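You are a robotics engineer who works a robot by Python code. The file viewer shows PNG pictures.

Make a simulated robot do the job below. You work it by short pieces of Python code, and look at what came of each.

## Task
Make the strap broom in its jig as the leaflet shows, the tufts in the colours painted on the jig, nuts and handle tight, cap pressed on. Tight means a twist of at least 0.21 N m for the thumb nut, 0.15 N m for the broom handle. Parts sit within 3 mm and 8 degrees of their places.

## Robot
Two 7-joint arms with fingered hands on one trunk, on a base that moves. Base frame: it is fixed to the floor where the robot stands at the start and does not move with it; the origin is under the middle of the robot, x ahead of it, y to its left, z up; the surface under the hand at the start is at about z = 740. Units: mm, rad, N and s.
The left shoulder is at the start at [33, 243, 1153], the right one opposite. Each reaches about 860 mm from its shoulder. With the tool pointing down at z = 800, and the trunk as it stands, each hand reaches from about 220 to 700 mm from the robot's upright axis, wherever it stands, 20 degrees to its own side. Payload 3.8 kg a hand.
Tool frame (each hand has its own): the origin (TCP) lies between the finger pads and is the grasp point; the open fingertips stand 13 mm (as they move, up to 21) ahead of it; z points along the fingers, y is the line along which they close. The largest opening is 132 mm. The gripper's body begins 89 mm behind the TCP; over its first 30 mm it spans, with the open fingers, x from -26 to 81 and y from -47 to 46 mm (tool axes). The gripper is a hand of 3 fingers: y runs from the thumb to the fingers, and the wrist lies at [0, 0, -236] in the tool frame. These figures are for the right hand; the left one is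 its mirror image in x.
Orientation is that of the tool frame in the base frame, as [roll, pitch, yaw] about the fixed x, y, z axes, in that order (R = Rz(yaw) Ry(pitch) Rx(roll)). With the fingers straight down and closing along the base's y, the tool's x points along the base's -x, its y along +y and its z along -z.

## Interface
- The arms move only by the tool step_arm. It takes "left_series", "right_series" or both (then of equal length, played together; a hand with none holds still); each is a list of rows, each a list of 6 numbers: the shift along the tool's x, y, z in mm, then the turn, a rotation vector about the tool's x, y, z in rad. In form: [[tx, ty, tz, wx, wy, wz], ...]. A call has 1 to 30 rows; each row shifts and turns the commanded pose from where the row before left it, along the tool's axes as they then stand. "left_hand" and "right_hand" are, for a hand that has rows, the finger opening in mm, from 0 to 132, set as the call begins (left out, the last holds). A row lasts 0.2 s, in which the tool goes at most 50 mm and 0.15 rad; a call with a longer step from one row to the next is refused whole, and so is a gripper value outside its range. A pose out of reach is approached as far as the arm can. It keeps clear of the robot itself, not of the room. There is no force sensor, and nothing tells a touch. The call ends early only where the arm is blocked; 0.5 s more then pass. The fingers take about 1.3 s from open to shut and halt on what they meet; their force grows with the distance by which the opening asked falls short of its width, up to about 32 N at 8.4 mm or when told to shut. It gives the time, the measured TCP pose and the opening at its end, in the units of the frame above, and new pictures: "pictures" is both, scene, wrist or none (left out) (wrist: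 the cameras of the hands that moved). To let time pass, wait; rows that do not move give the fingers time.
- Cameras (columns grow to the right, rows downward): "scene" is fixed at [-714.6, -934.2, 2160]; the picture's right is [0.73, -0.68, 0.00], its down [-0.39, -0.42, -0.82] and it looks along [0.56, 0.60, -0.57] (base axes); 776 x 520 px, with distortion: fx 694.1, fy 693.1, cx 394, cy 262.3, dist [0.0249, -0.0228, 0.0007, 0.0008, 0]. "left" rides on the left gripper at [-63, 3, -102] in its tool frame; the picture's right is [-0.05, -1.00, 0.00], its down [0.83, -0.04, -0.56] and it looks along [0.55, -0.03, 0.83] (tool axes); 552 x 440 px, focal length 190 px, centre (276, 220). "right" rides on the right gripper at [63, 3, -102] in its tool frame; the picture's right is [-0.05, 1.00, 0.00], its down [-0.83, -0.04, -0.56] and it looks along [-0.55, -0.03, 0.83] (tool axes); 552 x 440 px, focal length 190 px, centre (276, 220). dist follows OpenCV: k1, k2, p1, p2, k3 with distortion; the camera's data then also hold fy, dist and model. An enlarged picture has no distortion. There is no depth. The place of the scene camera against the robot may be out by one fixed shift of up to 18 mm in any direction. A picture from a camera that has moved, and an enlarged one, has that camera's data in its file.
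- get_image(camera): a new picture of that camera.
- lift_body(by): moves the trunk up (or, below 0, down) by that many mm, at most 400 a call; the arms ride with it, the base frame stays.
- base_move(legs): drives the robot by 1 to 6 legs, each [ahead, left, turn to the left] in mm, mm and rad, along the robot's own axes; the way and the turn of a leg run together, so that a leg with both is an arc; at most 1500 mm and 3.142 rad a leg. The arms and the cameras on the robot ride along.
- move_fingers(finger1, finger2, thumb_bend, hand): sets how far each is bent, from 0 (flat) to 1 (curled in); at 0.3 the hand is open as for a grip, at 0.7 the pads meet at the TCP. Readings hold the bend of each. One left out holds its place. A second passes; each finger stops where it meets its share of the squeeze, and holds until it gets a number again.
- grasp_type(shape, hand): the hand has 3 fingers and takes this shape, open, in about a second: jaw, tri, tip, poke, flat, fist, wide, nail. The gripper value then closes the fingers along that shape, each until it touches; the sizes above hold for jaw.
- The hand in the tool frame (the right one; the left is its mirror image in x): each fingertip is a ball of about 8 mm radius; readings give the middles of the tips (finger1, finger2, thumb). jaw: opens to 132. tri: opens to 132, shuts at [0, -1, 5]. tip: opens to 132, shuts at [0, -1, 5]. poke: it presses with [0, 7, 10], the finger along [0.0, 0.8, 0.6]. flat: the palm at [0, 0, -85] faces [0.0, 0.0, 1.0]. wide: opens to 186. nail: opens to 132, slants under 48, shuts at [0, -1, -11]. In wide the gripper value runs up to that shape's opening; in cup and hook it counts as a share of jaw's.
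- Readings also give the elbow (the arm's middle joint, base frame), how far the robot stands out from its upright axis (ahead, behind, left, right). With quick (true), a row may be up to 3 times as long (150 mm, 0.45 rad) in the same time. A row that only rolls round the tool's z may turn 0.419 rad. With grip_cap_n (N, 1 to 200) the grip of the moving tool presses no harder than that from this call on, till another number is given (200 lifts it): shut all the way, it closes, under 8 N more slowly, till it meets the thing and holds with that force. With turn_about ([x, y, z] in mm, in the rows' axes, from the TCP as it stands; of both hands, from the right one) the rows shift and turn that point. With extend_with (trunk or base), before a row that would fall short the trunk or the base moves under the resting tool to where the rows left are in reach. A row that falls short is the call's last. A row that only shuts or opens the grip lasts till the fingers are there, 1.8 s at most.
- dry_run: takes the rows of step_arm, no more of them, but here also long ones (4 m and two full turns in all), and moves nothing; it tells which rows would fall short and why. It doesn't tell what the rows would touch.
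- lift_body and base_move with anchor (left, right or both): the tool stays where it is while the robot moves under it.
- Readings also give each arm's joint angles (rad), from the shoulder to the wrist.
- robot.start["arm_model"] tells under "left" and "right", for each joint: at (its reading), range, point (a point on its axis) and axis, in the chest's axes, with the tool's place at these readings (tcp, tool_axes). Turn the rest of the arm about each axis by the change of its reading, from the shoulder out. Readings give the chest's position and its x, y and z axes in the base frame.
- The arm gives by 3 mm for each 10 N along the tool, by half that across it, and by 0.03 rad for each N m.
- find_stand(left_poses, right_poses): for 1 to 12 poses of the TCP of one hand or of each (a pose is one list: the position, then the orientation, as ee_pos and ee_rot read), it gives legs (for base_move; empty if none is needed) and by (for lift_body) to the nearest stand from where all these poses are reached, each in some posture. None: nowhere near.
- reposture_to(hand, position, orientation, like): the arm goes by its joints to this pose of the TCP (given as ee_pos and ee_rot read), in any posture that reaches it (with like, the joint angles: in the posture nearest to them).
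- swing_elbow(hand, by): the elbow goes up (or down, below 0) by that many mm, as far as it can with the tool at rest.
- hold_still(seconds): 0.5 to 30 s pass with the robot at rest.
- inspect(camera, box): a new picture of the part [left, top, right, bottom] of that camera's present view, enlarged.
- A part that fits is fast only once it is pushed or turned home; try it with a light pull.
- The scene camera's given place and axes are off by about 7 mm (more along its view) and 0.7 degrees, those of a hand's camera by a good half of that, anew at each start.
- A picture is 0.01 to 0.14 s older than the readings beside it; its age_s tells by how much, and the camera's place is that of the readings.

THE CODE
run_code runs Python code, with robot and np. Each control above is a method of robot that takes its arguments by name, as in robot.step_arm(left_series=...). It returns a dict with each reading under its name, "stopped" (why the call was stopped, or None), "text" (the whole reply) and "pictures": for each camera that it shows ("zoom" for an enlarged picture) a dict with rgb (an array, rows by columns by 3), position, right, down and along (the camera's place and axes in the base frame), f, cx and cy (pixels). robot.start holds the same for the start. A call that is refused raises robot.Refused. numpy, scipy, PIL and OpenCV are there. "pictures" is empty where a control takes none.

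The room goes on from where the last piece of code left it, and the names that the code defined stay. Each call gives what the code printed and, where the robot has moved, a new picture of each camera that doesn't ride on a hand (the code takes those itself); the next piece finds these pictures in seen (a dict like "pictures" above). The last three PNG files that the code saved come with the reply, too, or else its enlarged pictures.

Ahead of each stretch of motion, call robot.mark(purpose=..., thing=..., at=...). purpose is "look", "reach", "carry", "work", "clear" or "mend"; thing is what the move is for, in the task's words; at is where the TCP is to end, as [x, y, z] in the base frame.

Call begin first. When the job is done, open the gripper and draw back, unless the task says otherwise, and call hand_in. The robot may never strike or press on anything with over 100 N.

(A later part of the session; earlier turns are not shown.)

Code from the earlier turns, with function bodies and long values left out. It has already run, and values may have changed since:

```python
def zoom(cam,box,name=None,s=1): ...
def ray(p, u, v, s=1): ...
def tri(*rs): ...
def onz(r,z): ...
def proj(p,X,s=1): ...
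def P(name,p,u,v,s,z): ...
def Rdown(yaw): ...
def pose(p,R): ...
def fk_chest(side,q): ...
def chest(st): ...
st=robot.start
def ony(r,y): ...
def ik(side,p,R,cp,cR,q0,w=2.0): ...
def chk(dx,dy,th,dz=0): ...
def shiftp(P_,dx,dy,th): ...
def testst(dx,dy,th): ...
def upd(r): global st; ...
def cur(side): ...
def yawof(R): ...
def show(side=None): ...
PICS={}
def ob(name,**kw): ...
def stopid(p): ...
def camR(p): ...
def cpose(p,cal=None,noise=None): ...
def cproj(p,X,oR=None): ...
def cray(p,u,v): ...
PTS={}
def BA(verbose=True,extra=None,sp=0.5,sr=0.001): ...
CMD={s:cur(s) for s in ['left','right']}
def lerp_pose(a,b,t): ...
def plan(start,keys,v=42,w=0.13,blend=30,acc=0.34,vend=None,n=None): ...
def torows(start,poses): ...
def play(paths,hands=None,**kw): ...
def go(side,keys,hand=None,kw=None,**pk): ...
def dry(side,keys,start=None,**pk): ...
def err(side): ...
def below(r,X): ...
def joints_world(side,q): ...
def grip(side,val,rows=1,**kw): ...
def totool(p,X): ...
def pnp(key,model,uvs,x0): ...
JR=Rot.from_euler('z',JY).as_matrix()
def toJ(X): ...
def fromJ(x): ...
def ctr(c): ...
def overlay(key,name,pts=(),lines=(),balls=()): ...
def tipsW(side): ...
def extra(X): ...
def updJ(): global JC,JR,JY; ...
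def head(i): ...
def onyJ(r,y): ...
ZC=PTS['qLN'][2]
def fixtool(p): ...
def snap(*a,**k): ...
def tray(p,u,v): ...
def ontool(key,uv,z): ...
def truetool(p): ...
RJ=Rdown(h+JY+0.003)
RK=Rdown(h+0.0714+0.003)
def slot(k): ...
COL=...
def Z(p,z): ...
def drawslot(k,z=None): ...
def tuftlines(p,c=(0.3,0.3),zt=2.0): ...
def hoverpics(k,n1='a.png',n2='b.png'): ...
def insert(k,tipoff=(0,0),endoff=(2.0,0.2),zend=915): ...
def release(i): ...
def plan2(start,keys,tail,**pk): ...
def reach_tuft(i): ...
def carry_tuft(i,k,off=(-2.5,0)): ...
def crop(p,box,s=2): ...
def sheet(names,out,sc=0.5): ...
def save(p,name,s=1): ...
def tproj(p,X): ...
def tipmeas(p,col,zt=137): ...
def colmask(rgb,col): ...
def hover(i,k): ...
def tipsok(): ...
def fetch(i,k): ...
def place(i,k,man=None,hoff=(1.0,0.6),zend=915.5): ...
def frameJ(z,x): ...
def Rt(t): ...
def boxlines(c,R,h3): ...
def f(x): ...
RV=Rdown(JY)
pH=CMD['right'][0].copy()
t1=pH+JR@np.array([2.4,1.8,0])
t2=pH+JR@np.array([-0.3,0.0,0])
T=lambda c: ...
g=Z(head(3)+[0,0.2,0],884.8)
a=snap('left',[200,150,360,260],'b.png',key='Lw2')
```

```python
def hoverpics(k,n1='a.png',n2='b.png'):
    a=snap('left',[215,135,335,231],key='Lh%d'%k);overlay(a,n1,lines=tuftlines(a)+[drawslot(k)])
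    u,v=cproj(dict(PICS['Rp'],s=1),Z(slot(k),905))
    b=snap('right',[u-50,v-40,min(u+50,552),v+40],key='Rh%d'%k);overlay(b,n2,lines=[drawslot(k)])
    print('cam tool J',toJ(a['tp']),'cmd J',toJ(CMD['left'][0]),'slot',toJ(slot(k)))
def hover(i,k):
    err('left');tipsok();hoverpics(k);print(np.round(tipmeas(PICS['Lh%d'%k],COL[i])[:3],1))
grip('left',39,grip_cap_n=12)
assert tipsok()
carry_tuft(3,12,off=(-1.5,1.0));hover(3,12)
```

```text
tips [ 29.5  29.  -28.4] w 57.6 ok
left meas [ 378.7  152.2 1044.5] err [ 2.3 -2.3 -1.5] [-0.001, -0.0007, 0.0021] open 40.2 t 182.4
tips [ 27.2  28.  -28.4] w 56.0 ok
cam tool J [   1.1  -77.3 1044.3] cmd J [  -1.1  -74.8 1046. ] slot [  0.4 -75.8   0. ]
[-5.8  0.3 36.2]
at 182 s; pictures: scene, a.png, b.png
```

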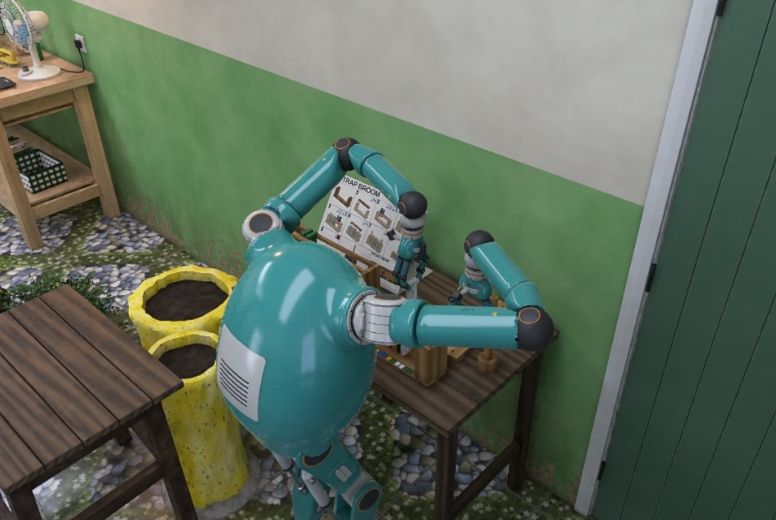

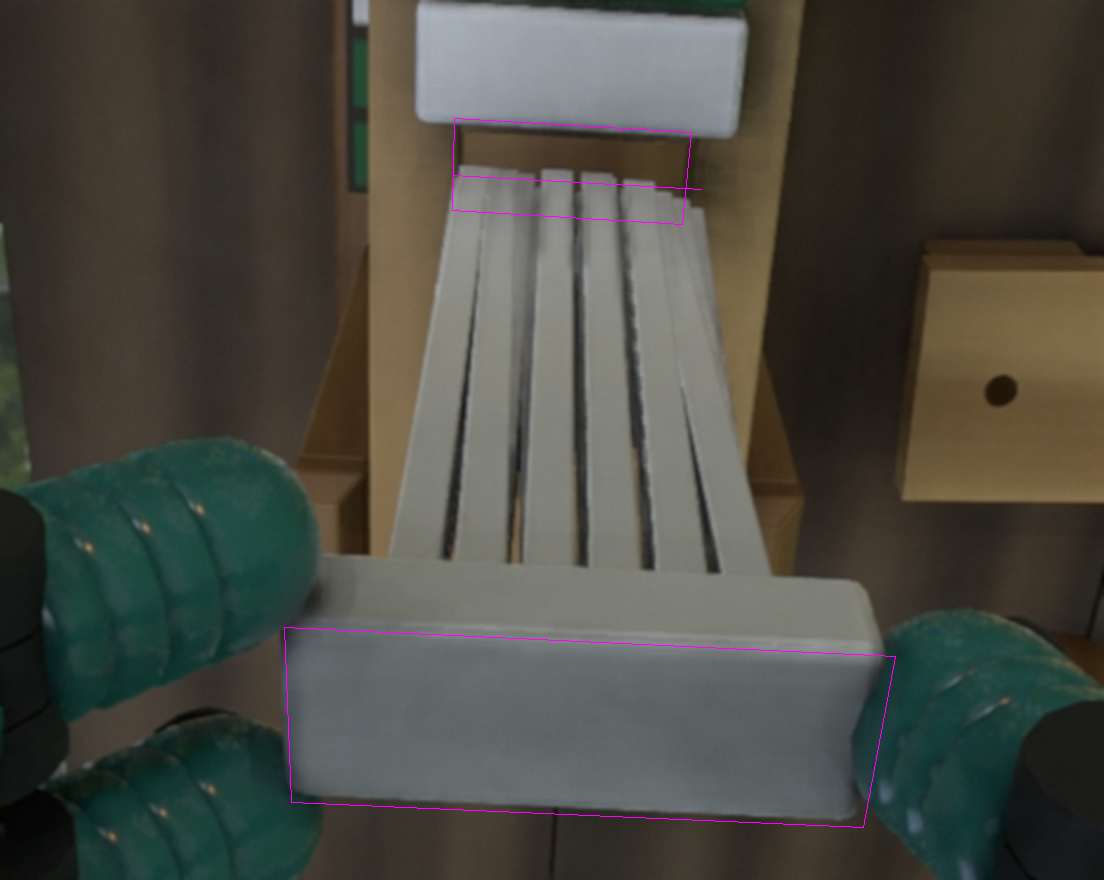

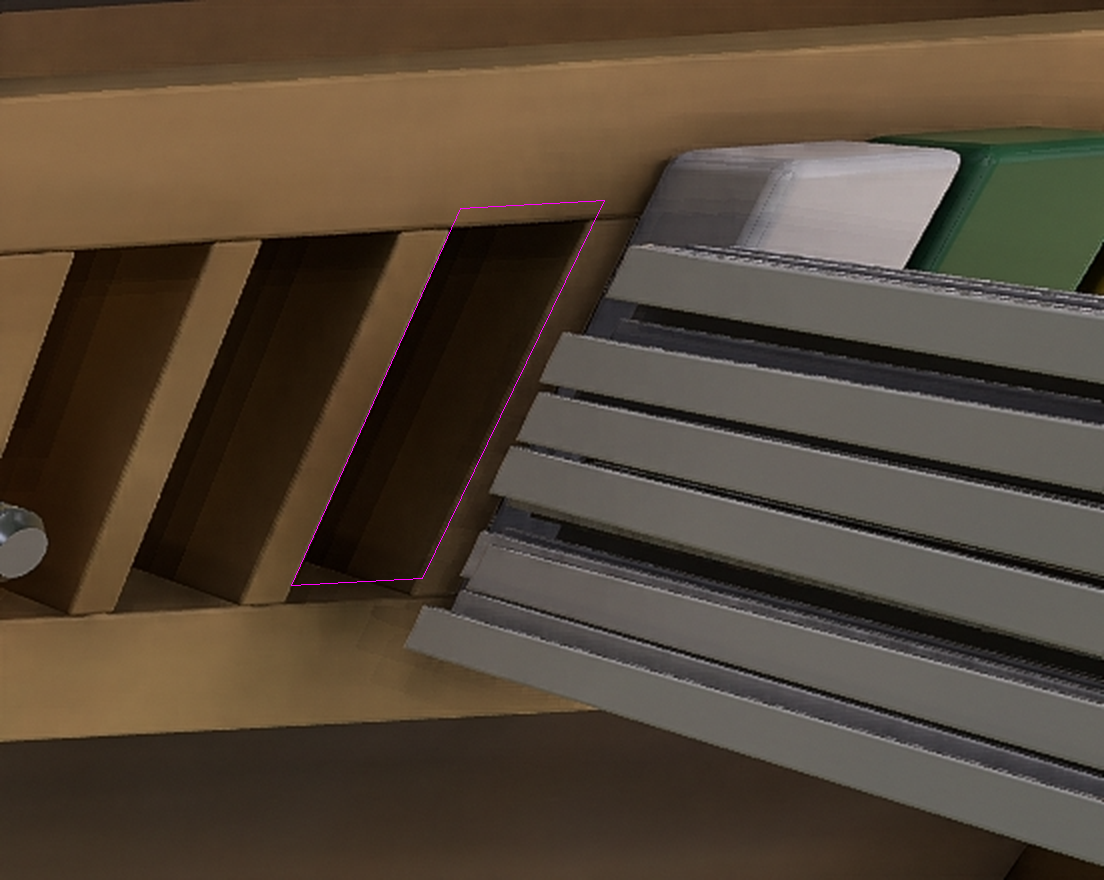

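```python
def relright(k,slotuv,tipuv):
    p=PICS['Rh%d'%k];S=np.array([toJ(onz(cray(p,*uv),ZC)) for uv in slotuv]);c=S.mean(0);print('slot seen',c,'size',np.ptp(S[:,0]),np.ptp(S[:,1]))
    zt=PICS['Lh%d'%k]['tp'][2]-137.5
    for dz in (-1.5,0,1.5):
        T=np.array([toJ(onz(cray(p,*uv),zt+dz)) for uv in tipuv])-c;print(' z %.1f'%(zt+dz),'tip x %.1f'%T[:,0].mean(),'-y edge %.1f'%T[:,1].mean(),'width %.1f'%np.ptp(T[:,0]))
def relleft(k,nb,tip):
    p=PICS['Lh%d'%k];N=np.array([toJ(onz(cray(p,*uv),ZC+11.3)) for uv in nb]);print('neighbour edge',N)
    zt=p['tp'][2]-137.5
    T=np.array([toJ(onz(cray(p,*uv),zt)) for uv in tip]);print('tip +y edge',T, 'rel nb edge %.1f'%(T[:,1].mean()-N[:,1].mean()))
relright(12,[(447,229),(586,221),(411,596),(289,602)],[(634,246),(403,647)])
relleft(12,[(420,122),(733,138)],[(462,166),(560,170),(640,180)])
print([toJ(onz(cray('Lh12',*uv),ZC)) for uv in [(456,150),(697,160),(369,150),(791,160)]])
```

```text
slot seen [  2.1 -76.  891.7] size 34.04366322945267 13.04780589724652
 z 905.3 tip x 0.4 -y edge -3.4 width 34.6
 z 906.8 tip x 0.1 -y edge -4.8 width 34.3
 z 908.3 tip x -0.3 -y edge -6.3 width 34.1
neighbour edge [[-20.8 -67.5 903. ]
 [ 22.2 -67.1 903. ]]
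tip +y edge [[-14.8 -72.  906.8]
 [ -1.4 -71.8 906.8]
 [  9.6 -72.5 906.8]] rel nb edge -4.8
[array([-16.3, -73.7, 891.7]), array([ 18.5, -73. , 891.7]), array([-28.8, -74.4, 891.7]), array([ 32.1, -72.2, 891.7])]
at 182 s; pictures: none, as the robot has not moved
```

```python
def enter(k,d=(0,0)):
    p0=CMD['left'][0];a=p0+JR@np.array([d[0],d[1],0])
    go('left',[(Z(a,1039),RJ),(Z(a,1023),RJ)],v=9,blend=3,acc=.6,vend=5);err('left');tipsok()
    p=snap('left',[215,135,335,231]);overlay(p,'tmp/3.jpg',lines=tuftlines(p))
    u,v=cproj(dict(PICS['Rp'],s=1),Z(slot(k),905));snap('right',[u-50,v-40,min(u+50,552),v+40],'tmp/4.jpg');sheet(['tmp/3.jpg','tmp/4.jpg'],'a.png',.6)
    print(toJ(p['tp']))
enter(12,(0,0.2))
```

```text
left meas [ 377.8  153.6 1022. ] err [ 1.4 -1.1 -1. ] [-0.001, -0.0007, 0.0021] open 40.2 t 183.6
tips [ 27.2  28.  -28.4] w 56.0 ok
[  -0.2  -75.9 1023. ]
at 184 s; pictures: scene, a.png
```

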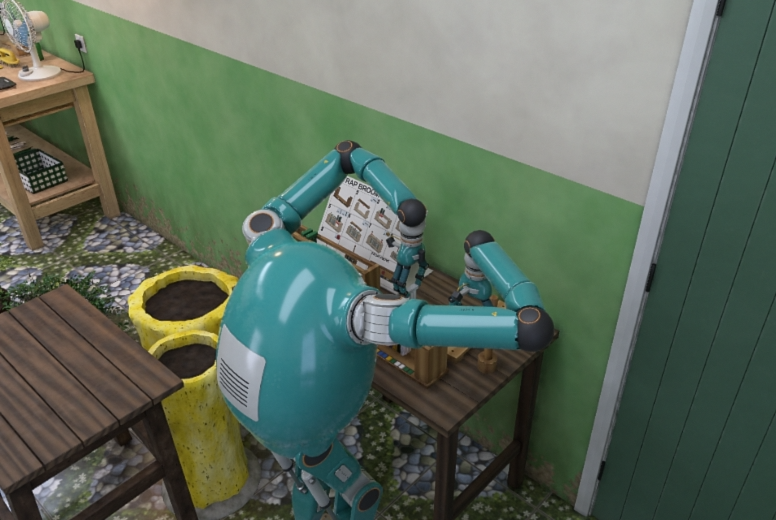

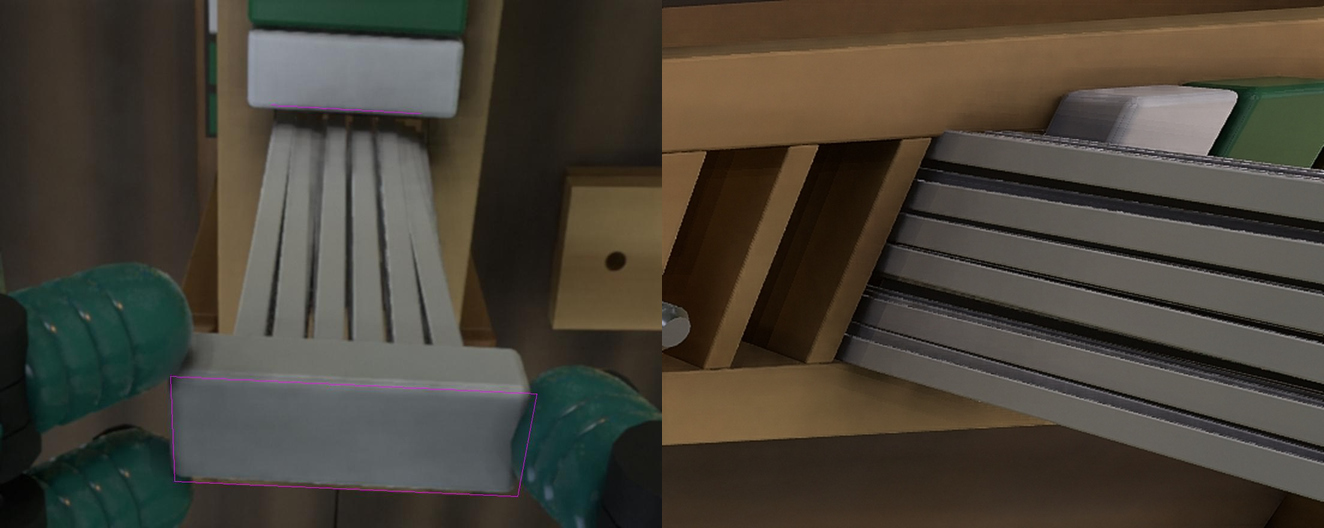

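```python
def finish(i,k,d=(0.8,0),zend=915.5):
    p0=CMD['left'][0];b=p0+JR@np.array([d[0],d[1],0])
    go('left',[(Z(b,zend),RJ)],v=30,acc=.4,vend=7);err('left')
    a=snap('left',[200,135,350,255],'tmp/5.jpg');print('end J',toJ(a['tp'])-toJ(slot(k)))
    assert a['tp'][2]<zend+3.5 and tipsok()
    release(i)
    snap('left',[200,135,350,255],'tmp/6.jpg');sheet(['tmp/5.jpg','tmp/6.jpg'],'c.png')
def athead(i):
    reach_tuft(i);err('left')
    a=snap('left',[200,150,360,260],key='Lw2');print('at head',a['tp']-head(i))
    overlay(a,'tmp/1.jpg',lines=tuftlines(a,c=(0.6,0.3),zt=2.3)[:1]);sheet(['tmp/1.jpg'],'b.png',.7)
finish(3,12)
OFFK=np.array([0,0.9,0]);ZG=884.7
athead(11)
```

```text
left meas [377.7 152.8 914. ] err [ 0.5 -1.9 -1.5] [-0.0011, 0.0015, 0.0021] open 39.6 t 185.3
end J [  1.   -0.9 914.3]
tips [ 27.2  28.  -28.4] w 56.0 ok
left meas [475.9 742.3 885.9] err [-0.4  1.5  1.2] [-0.001, -0.0007, 0.0024] open 59.5 t 190.7
at head [1.8 1.2 2.1]
at 191 s; pictures: scene, c.png, b.png
```

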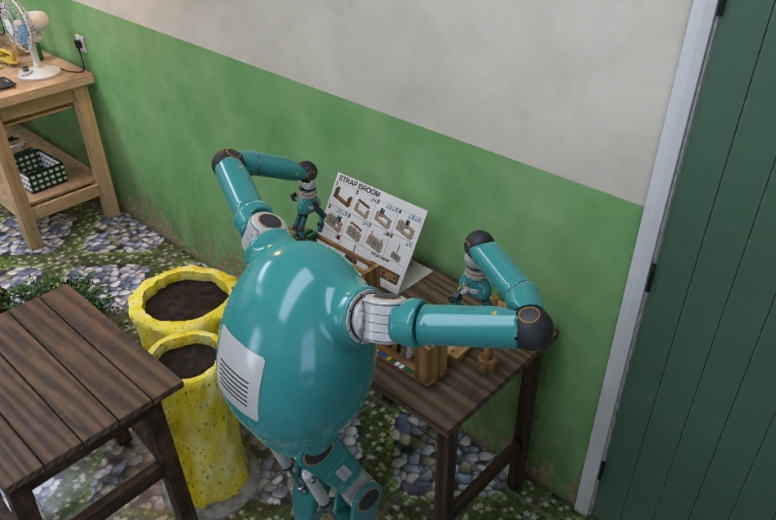

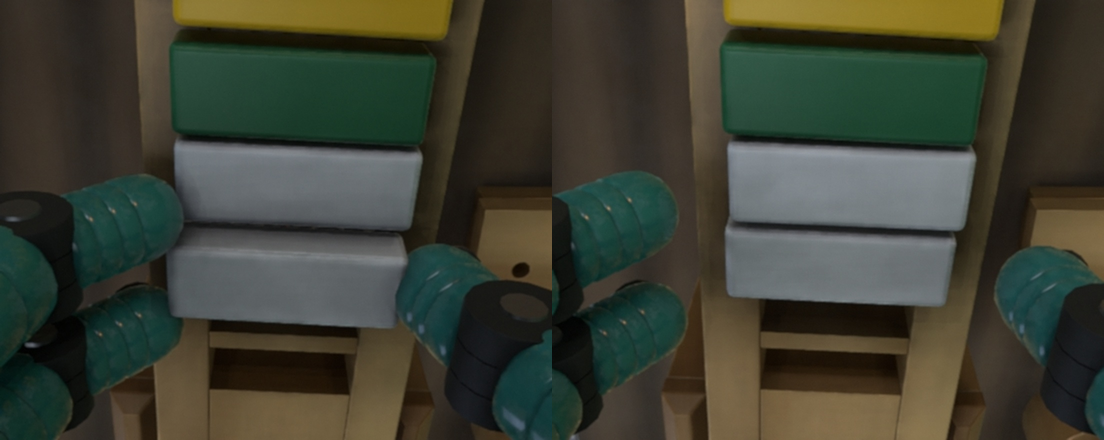

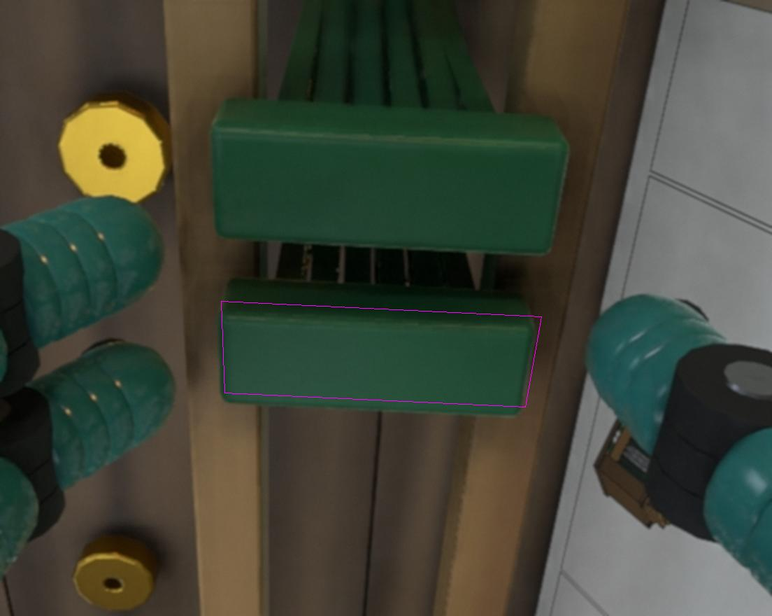

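```python
p0=CMD['left'][0]
play({'left':[(p0+[0.1,-1.4,-0.2],RK)]},{'left':39},grip_cap_n=12)
if not tipsok(): grip('left',39)
assert tipsok()
carry_tuft(11,13,off=(-1.5,1.0));hover(11,13)
```

```text
tips [ 29.5  32.5 -31.8] w 62.8 CHECK
tips [ 29.5  28.8 -28. ] w 57.1 ok
left meas [ 380.8  136.6 1044.8] err [ 3.2 -0.9 -1.2] [-0.001, -0.0007, 0.0021] open 39.9 t 197.0
tips [ 26.2  28.1 -26.6] w 53.8 ok
cam tool J [   1.6  -92.2 1045.4] cmd J [  -1.1  -91.8 1046. ] slot [  0.4 -92.8   0. ]
[-4.8 -1.3 36.2]
at 197 s; pictures: scene, a.png, b.png
```

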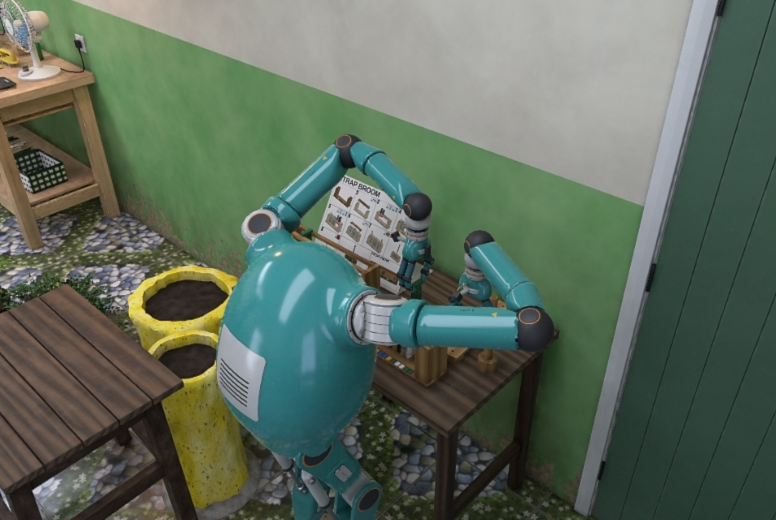

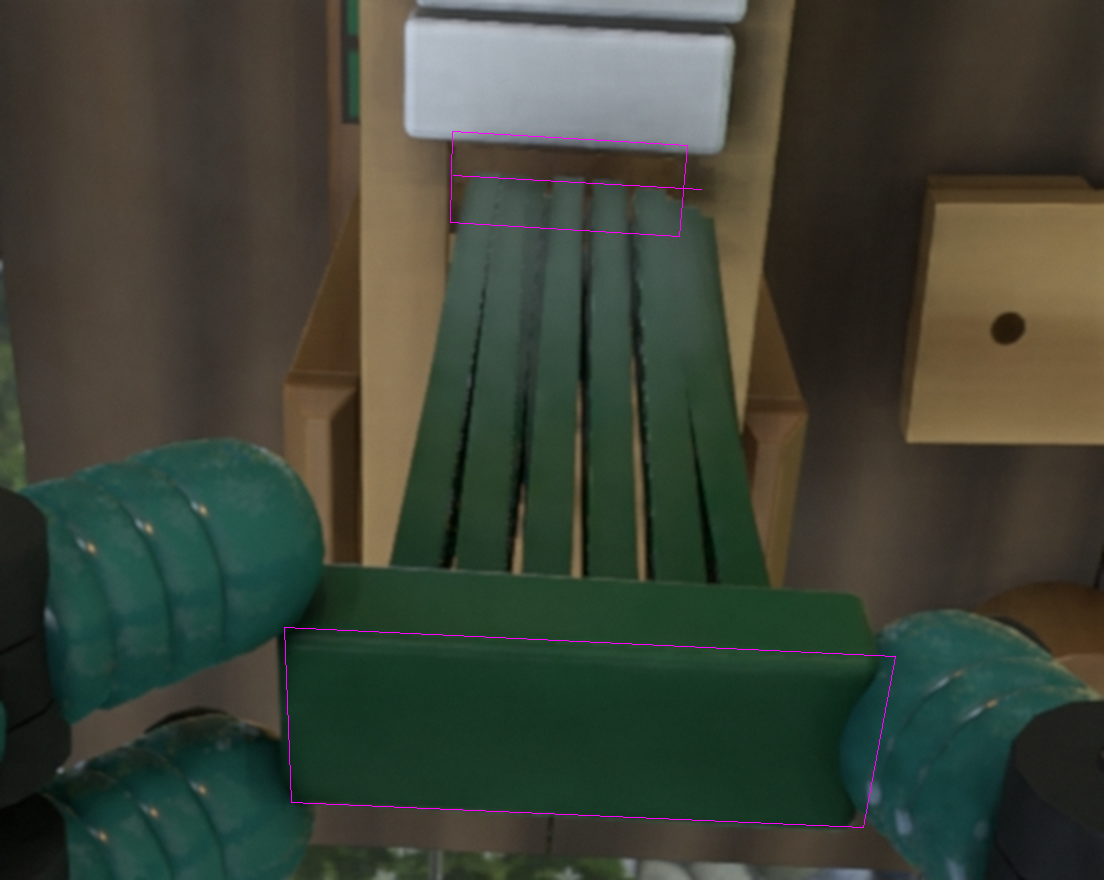

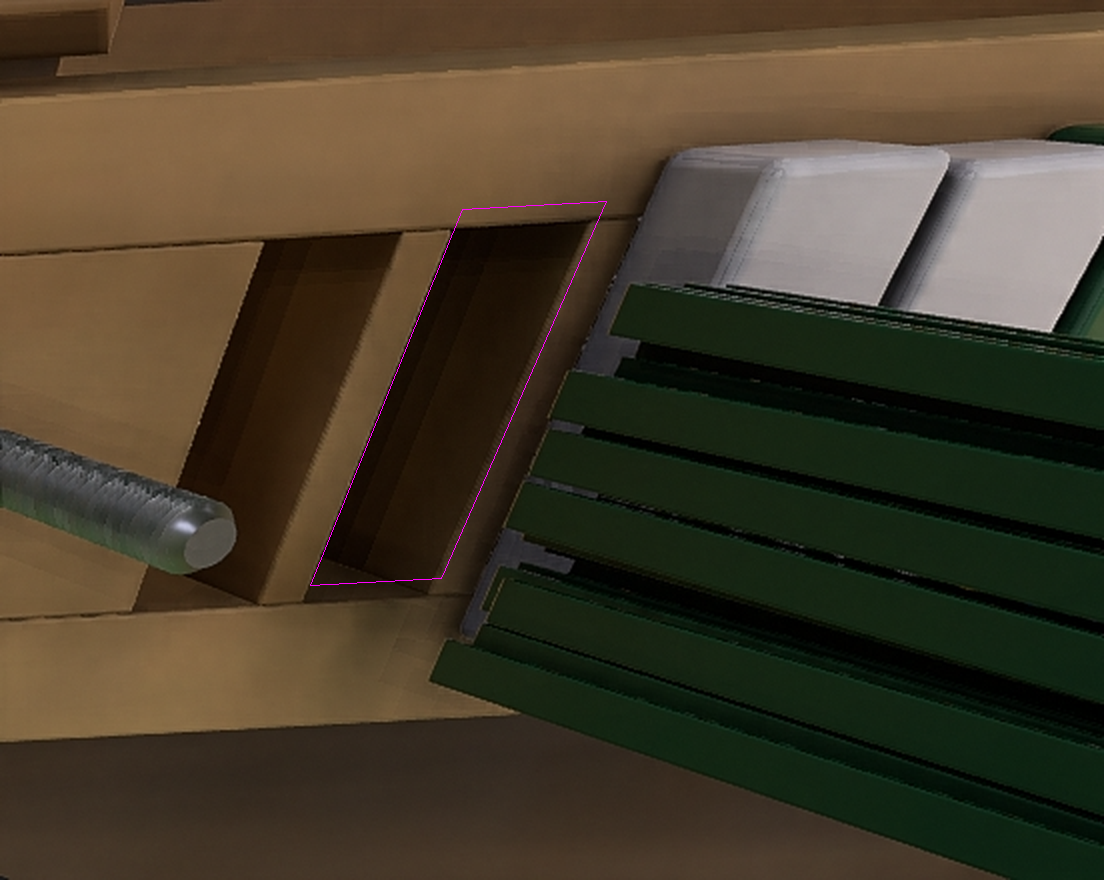

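```python
relright(13,[(450,230),(588,222),(429,595),(304,601)],[(631,284),(430,680)])
relleft(13,[(408,137),(720,155)],[(472,175),(570,178),(652,188)])
print([toJ(onz(cray('Lh13',*uv),ZC)) for uv in [(449,160),(361,160),(782,170)]])
```

```text
slot seen [  2.  -93.3 891.7] size 33.959983034985385 12.89241351118936
 z 906.4 tip x 3.4 -y edge -1.7 width 34.7
 z 907.9 tip x 3.0 -y edge -3.0 width 34.5
 z 909.4 tip x 2.6 -y edge -4.4 width 34.2
neighbour edge [[-22.2 -84.7 903. ]
 [ 21.  -84.6 903. ]]
tip +y edge [[-13.1 -88.  907.9]
 [  0.3 -87.7 907.9]
 [ 11.7 -88.3 907.9]] rel nb edge -3.4
[array([-17.1, -90.3, 891.7]), array([-29.8, -91.1, 891.7]), array([ 31.4, -88.9, 891.7])]
at 197 s; pictures: none, as the robot has not moved
```

```python
enter(13,(-2.5,-1.2))
```

```text
left meas [ 375.6  135.3 1021.2] err [ 0.4 -0.8 -1.8] [-0.001, -0.0007, 0.0021] open 39.9 t 198.1
tips [ 26.2  28.1 -26.6] w 53.8 ok
[  -1.3  -93.7 1021.1]
at 198 s; pictures: scene, a.png
```

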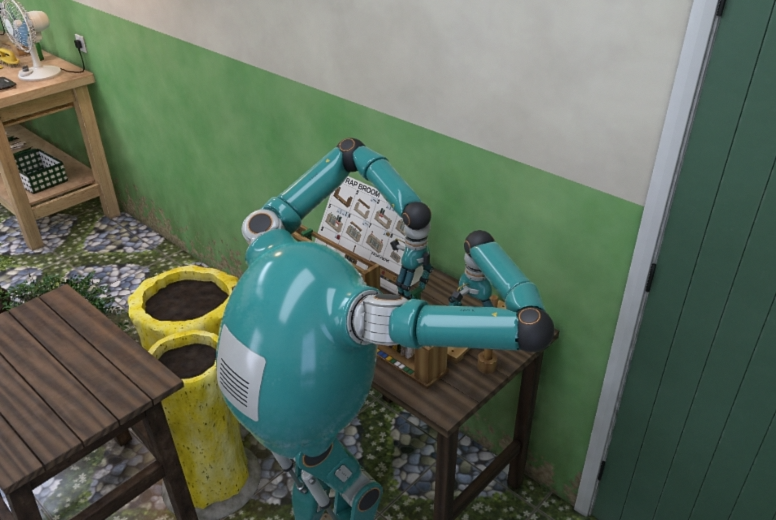

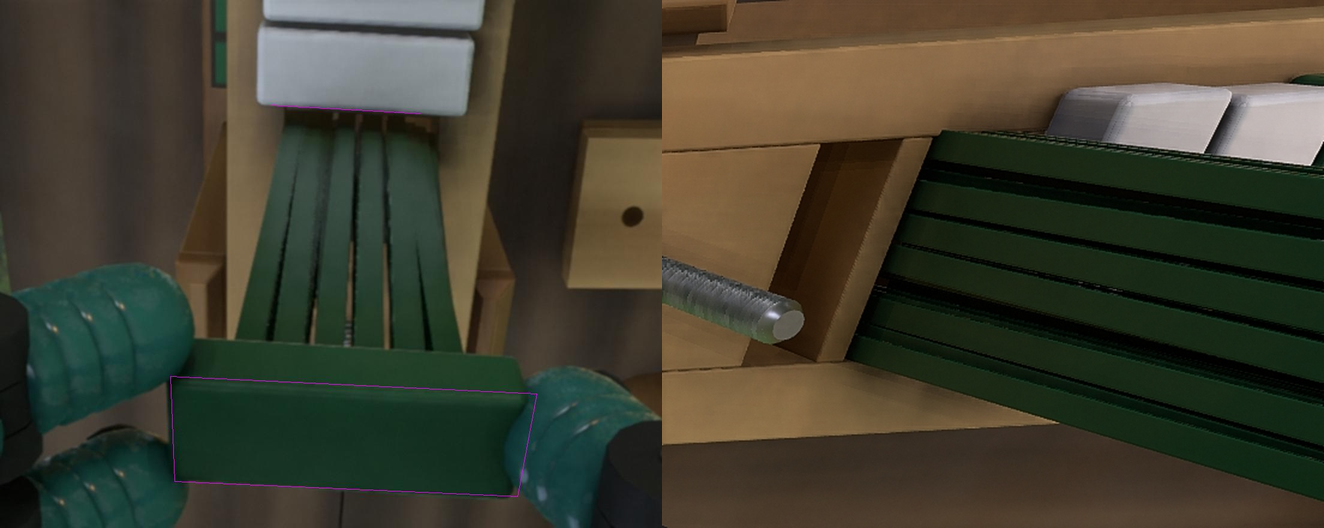

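```python
finish(11,13,d=(2.8,1.3))
OFFK=np.array([-0.2,0.2,0])
athead(12)
```

```text
left meas [379.3 136.1 911. ] err [ 1.4 -1.5 -4.5] [-0.001, -0.0007, 0.0021] open 39.9 t 199.8
end J [  1.5  -1.1 913.3]
tips [ 26.2  28.1 -26.6] w 53.8 ok
left meas [475.  766.2 884.3] err [ 0.8  0.1 -0.4] [-0.0011, 0.0015, 0.0024] open 59.2 t 205.2
at head [0.2 1.  1.8]
at 205 s; pictures: scene, c.png, b.png
```

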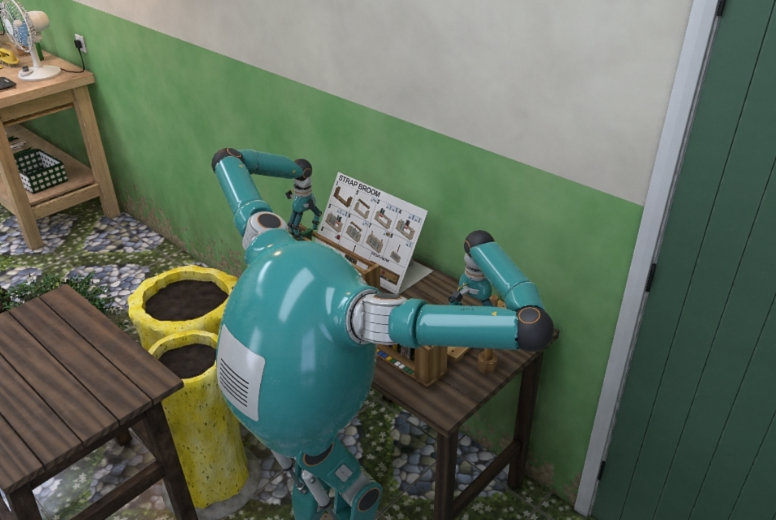

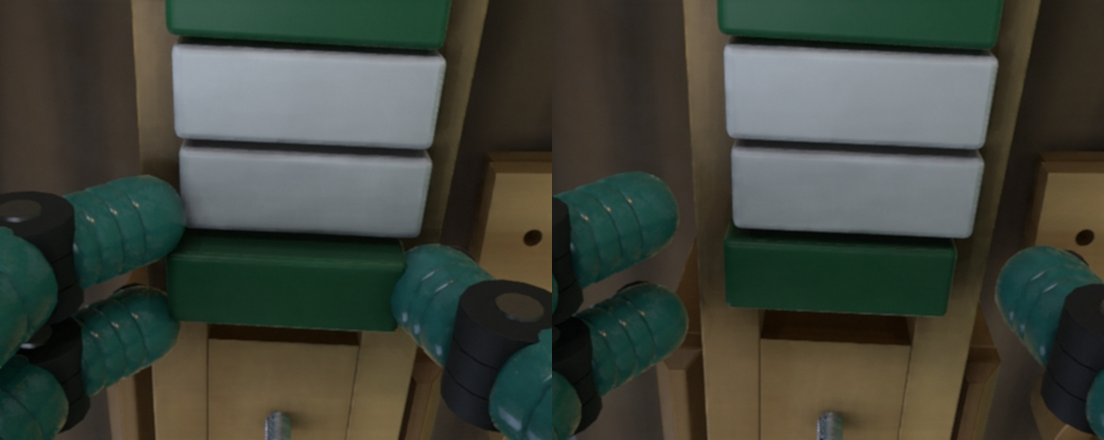

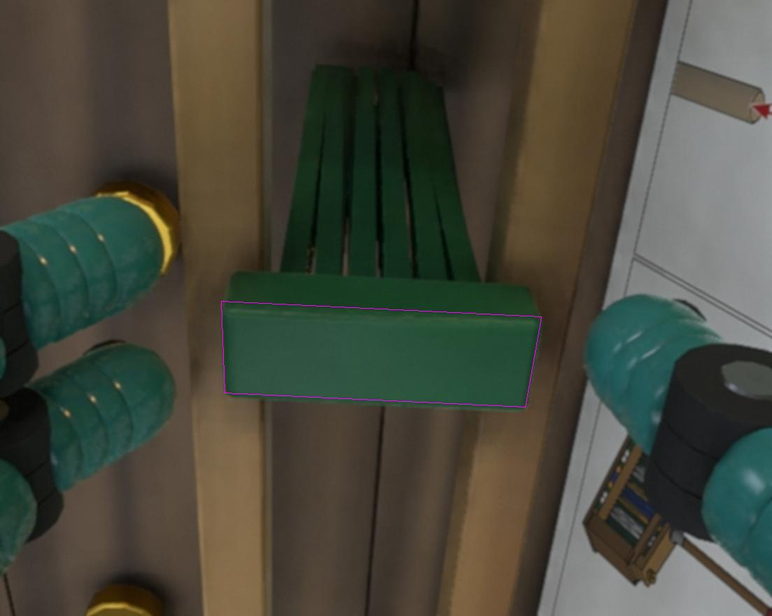

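```python
grip('left',39,grip_cap_n=12)
assert tipsok()
carry_tuft(12,14,off=(-3.0,1.0));hover(12,14)
```

```text
tips [ 29.   28.7 -27.6] w 56.5 ok
left meas [ 378.1  120.1 1045.2] err [ 0.7 -0.3 -0.8] [0.001, -0.0005, 0.0021] open 40.4 t 211.5
tips [ 27.2  28.2 -27.6] w 55.3 ok
cam tool J [  -1.7 -109.7 1045.6] cmd J [  -2.6 -108.8 1046. ] slot [   0.4 -109.8    0. ]
[ 0.4 -2.5 36.2]
at 212 s; pictures: scene, a.png, b.png
```

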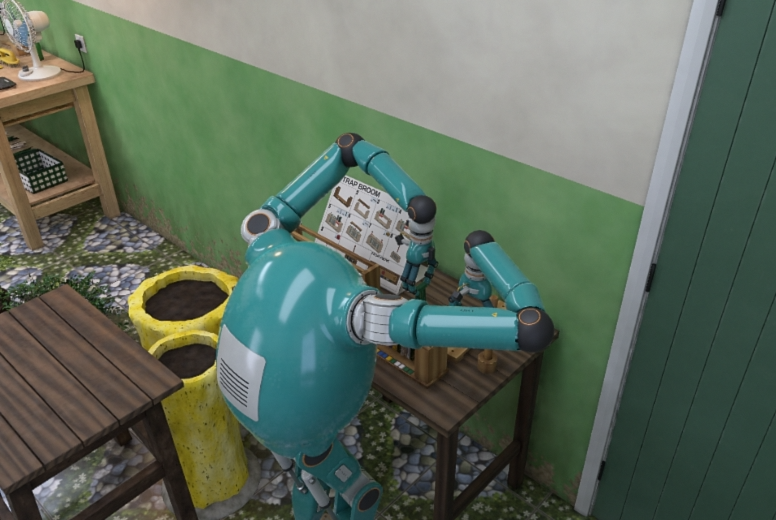

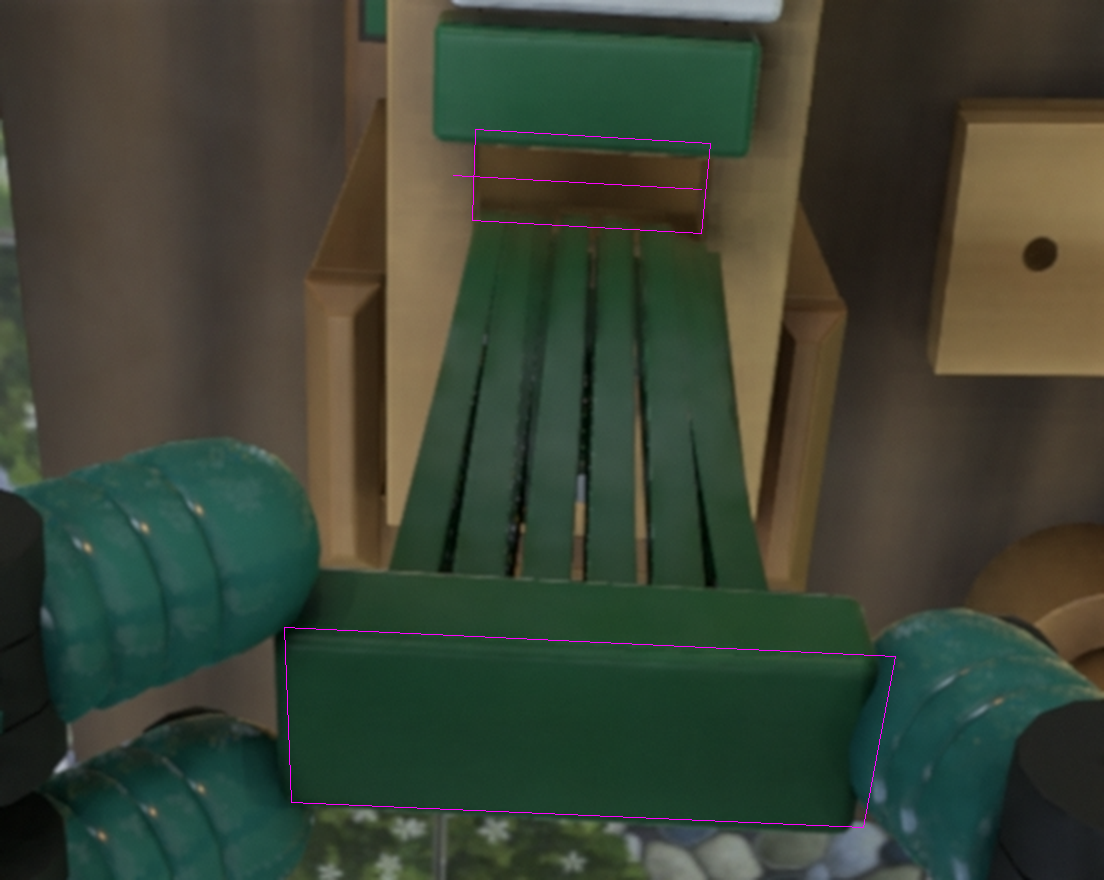

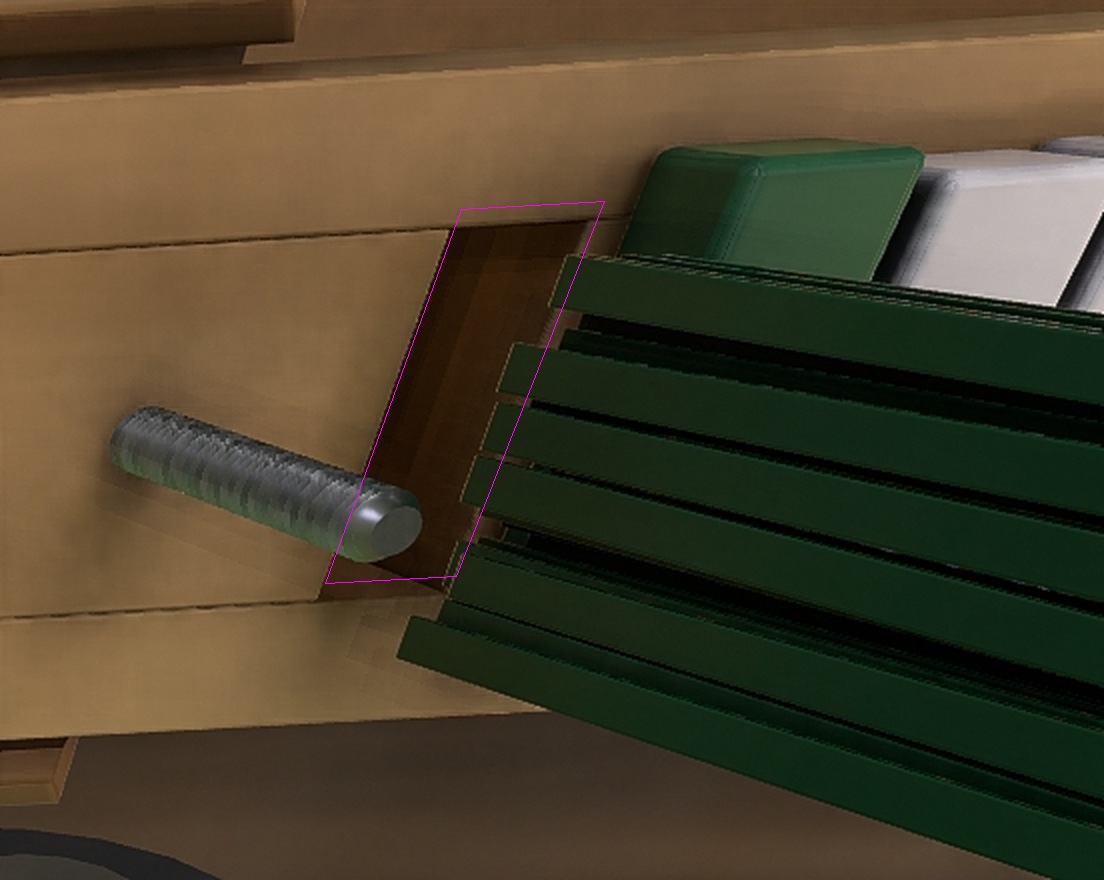

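```python
relright(14,[(449,230),(586,222),(443,593),(318,600)],[(569,255),(397,657)])
relleft(14,[(437,139),(745,157)],[(482,211),(578,213),(660,224)])
print([toJ(onz(cray('Lh14',*uv),ZC)) for uv in [(476,160),(387,160),(806,170)]])
```

```text
slot seen [   2.1 -110.4  891.7] size 33.95838285317656 12.774673037501245
 z 906.6 tip x 0.8 -y edge -6.8 width 35.0
 z 908.1 tip x 0.4 -y edge -8.0 width 34.7
 z 909.6 tip x 0.1 -y edge -9.2 width 34.5
neighbour edge [[ -21.5 -102.3  903. ]
 [  21.3 -102.2  903. ]]
tip +y edge [[ -14.8 -110.3  908.1]
 [  -1.5 -109.8  908.1]
 [  10.  -110.7  908.1]] rel nb edge -8.0
[array([ -16.4, -107.6,  891.7]), array([ -29.3, -108.4,  891.7]), array([  31.7, -106.2,  891.7])]
at 212 s; pictures: none, as the robot has not moved
```

```python
enter(14,(-0.2,3.4))
```

```text
left meas [ 379.1  125.5 1023.1] err [2.2 1.7 0.1] [-0.001, -0.0007, 0.0021] open 40.4 t 212.7
tips [ 27.2  28.2 -27.6] w 55.3 ok
[  -0.9 -104.1 1022.2]
at 213 s; pictures: scene, a.png
```

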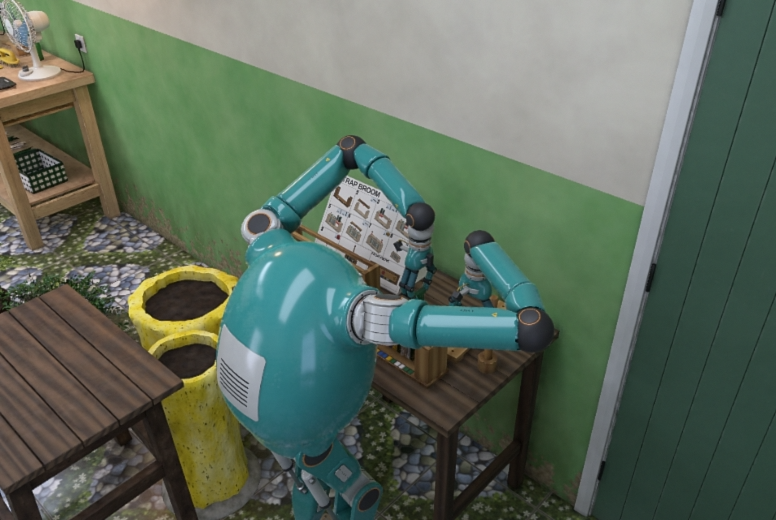

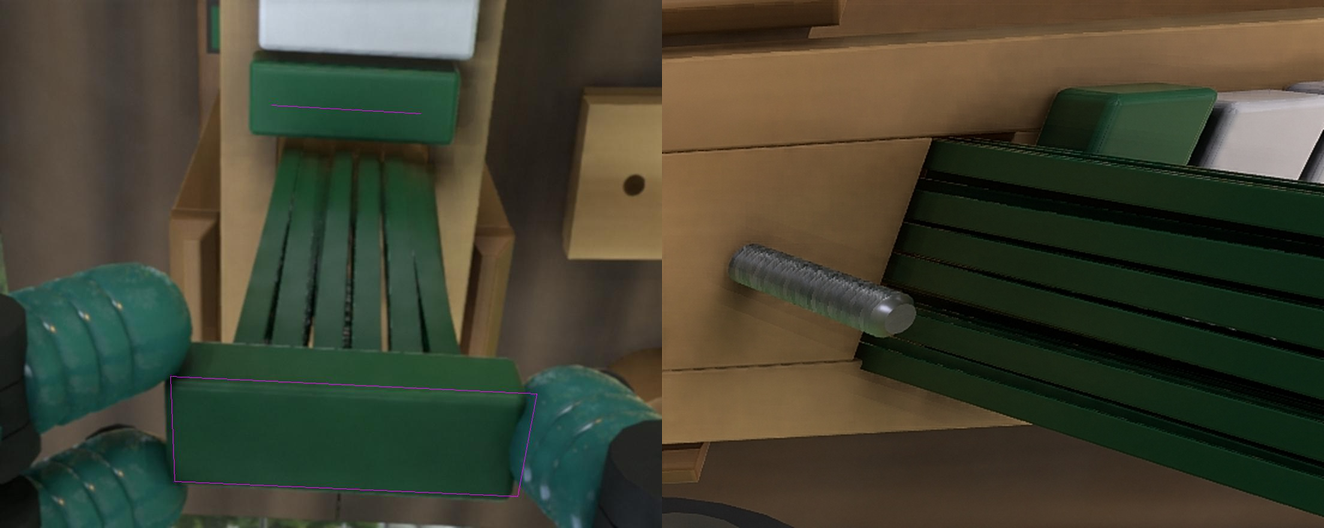

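```python
finish(12,14,d=(2.2,-4.3),zend=916)
hN,hF=PTS['holeN'],PTS['holeF'];bd=(hF-hN);print(hN,hF,np.linalg.norm(bd),PTS['bstud'],[PTS[n] for n in ['bNR','bNL','bFR','bFL']]);bd/=np.linalg.norm(bd);BY=np.arctan2(bd[1],bd[0]);print(BY)
GB=Z(hN+bd*67,hN[2]+0.3);RB=Rdown(np.pi+BY);print(GB)
p0=CMD['left'][0]
keys=[(Z(p0,965),RJ),(Z(GB,930),Rdown(np.pi+BY-.3)),(Z(GB,830),RB)]
dry('left',keys+[(GB,RB)],blend=[25,50,10]);
q=np.array(st['left_joint angles']);cp,cR=chest(st)
for P_,R_ in plan(CMD['left'],keys+[(GB,RB)],blend=[25,50,10])[::3]:
    q,e,er=ik('left',P_,R_,cp,cR,q);J=joints_world('left',q);print(P_,np.round(q,2).tolist(),round(e,1),round(er,3),'elbow',J[3])
```

```text
left meas [380.3 120.2 914.7] err [ 0.9  0.5 -1.3] [-0.001, -0.0007, 0.0021] open 40.4 t 214.1
end J [  0.2   0.6 914.6]
tips [ 27.2  28.2 -27.6] w 55.3 ok
[488.8  84.5 763.8] [766.7 117.9 763.9] 279.86036954724983 [627.7 101.1 779.6] [array([472.7,  54.6, 763.8]), array([465.4, 109.8, 763.8]), array([789.7,  92.9, 763.9]), array([783.4, 147.7, 763.9])]
0.11958986704095077
[555.3  92.5 764.1]
17 rows: every row is in reach
left fingertips at the last pose, as now bent (base frame): [[550.0, 55.0, 758.0], [574.0, 57.0, 758.0], [552.0, 132.0, 759.0]]
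[379.4 119.7 930.1] [2.16, 0.42, -1.66, 1.87, -1.31, 1.14, 1.88] 0.0 0.0 elbow [ 416.1  392.4 1283.4]
[416.4 114.  957.7] [2.19, 0.44, -1.65, 1.75, -1.22, 1.19, 2.01] 0.0 0.0 elbow [ 412.5  395.5 1294.6]
[468.  106.  947.4] [2.17, 0.39, -1.7, 1.54, -1.18, 1.2, 2.22] 0.0 0.0 elbow [ 415.2  383.5 1281.7]
[519.7  98.  937.1] [2.14, 0.31, -1.75, 1.3, -1.13, 1.22, 2.42] 0.0 0.0 elbow [ 416.7  363.9 1263.3]
[555.1  92.5 889.6] [2.05, 0.21, -1.82, 1.07, -1.11, 1.19, 2.67] 0.0 0.0 elbow [ 418.1  339.6 1223.8]
[555.3  92.5 778.3] [1.86, 0.07, -1.92, 0.9, -1.17, 1.07, 2.8] 0.0 0.0 elbow [ 412.9  318.8 1148.4]
at 216 s; pictures: scene, c.png
```

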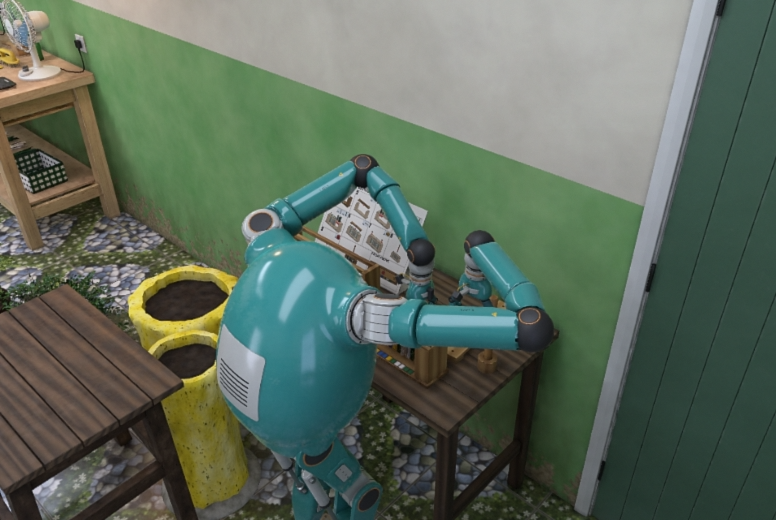

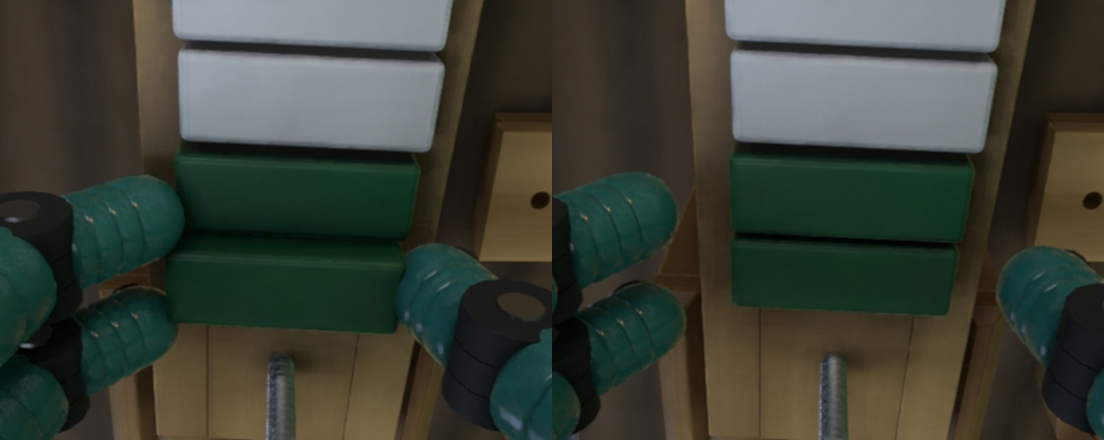

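```python
robot.mark(purpose='reach',thing='top bar of the broom',at=list(GB))
go('left',[(Z(p0,965),RJ),(Z(GB,935),Rdown(np.pi+BY-.25)),(Z(GB,815),RB)],blend=[25,45],hand=76,w=.145,vend=4,acc=.3,kw=dict(grip_cap_n=200));err('left');show('left')
a=snap('left',None,'l.png',key='Lb');snap('left',[205,30,355,150],'a.png',key='Lb1');snap('left',[215,215,335,345],'b.png',key='Lb2');
```

```text
left meas [556.7  92.9 814.8] err [ 1.4  0.4 -0.2] [-0.0006, 0.0019, -0.0016] open 75.3 t 219.9
left [556.7  92.9 814.8] yaw -3.0236 z-axis [-0.0019, -0.0006, -1.0] open 75.3 tips [[-11.6, 45.5, 5.4], [12.6, 44.7, 5.6], [0.0, -47.0, 4.6]] q [1.94, 0.12, -1.89, 0.97, -1.14, 1.1, 2.82] t 219.9
at 220 s; pictures: scene, l.png, a.png, b.png
```

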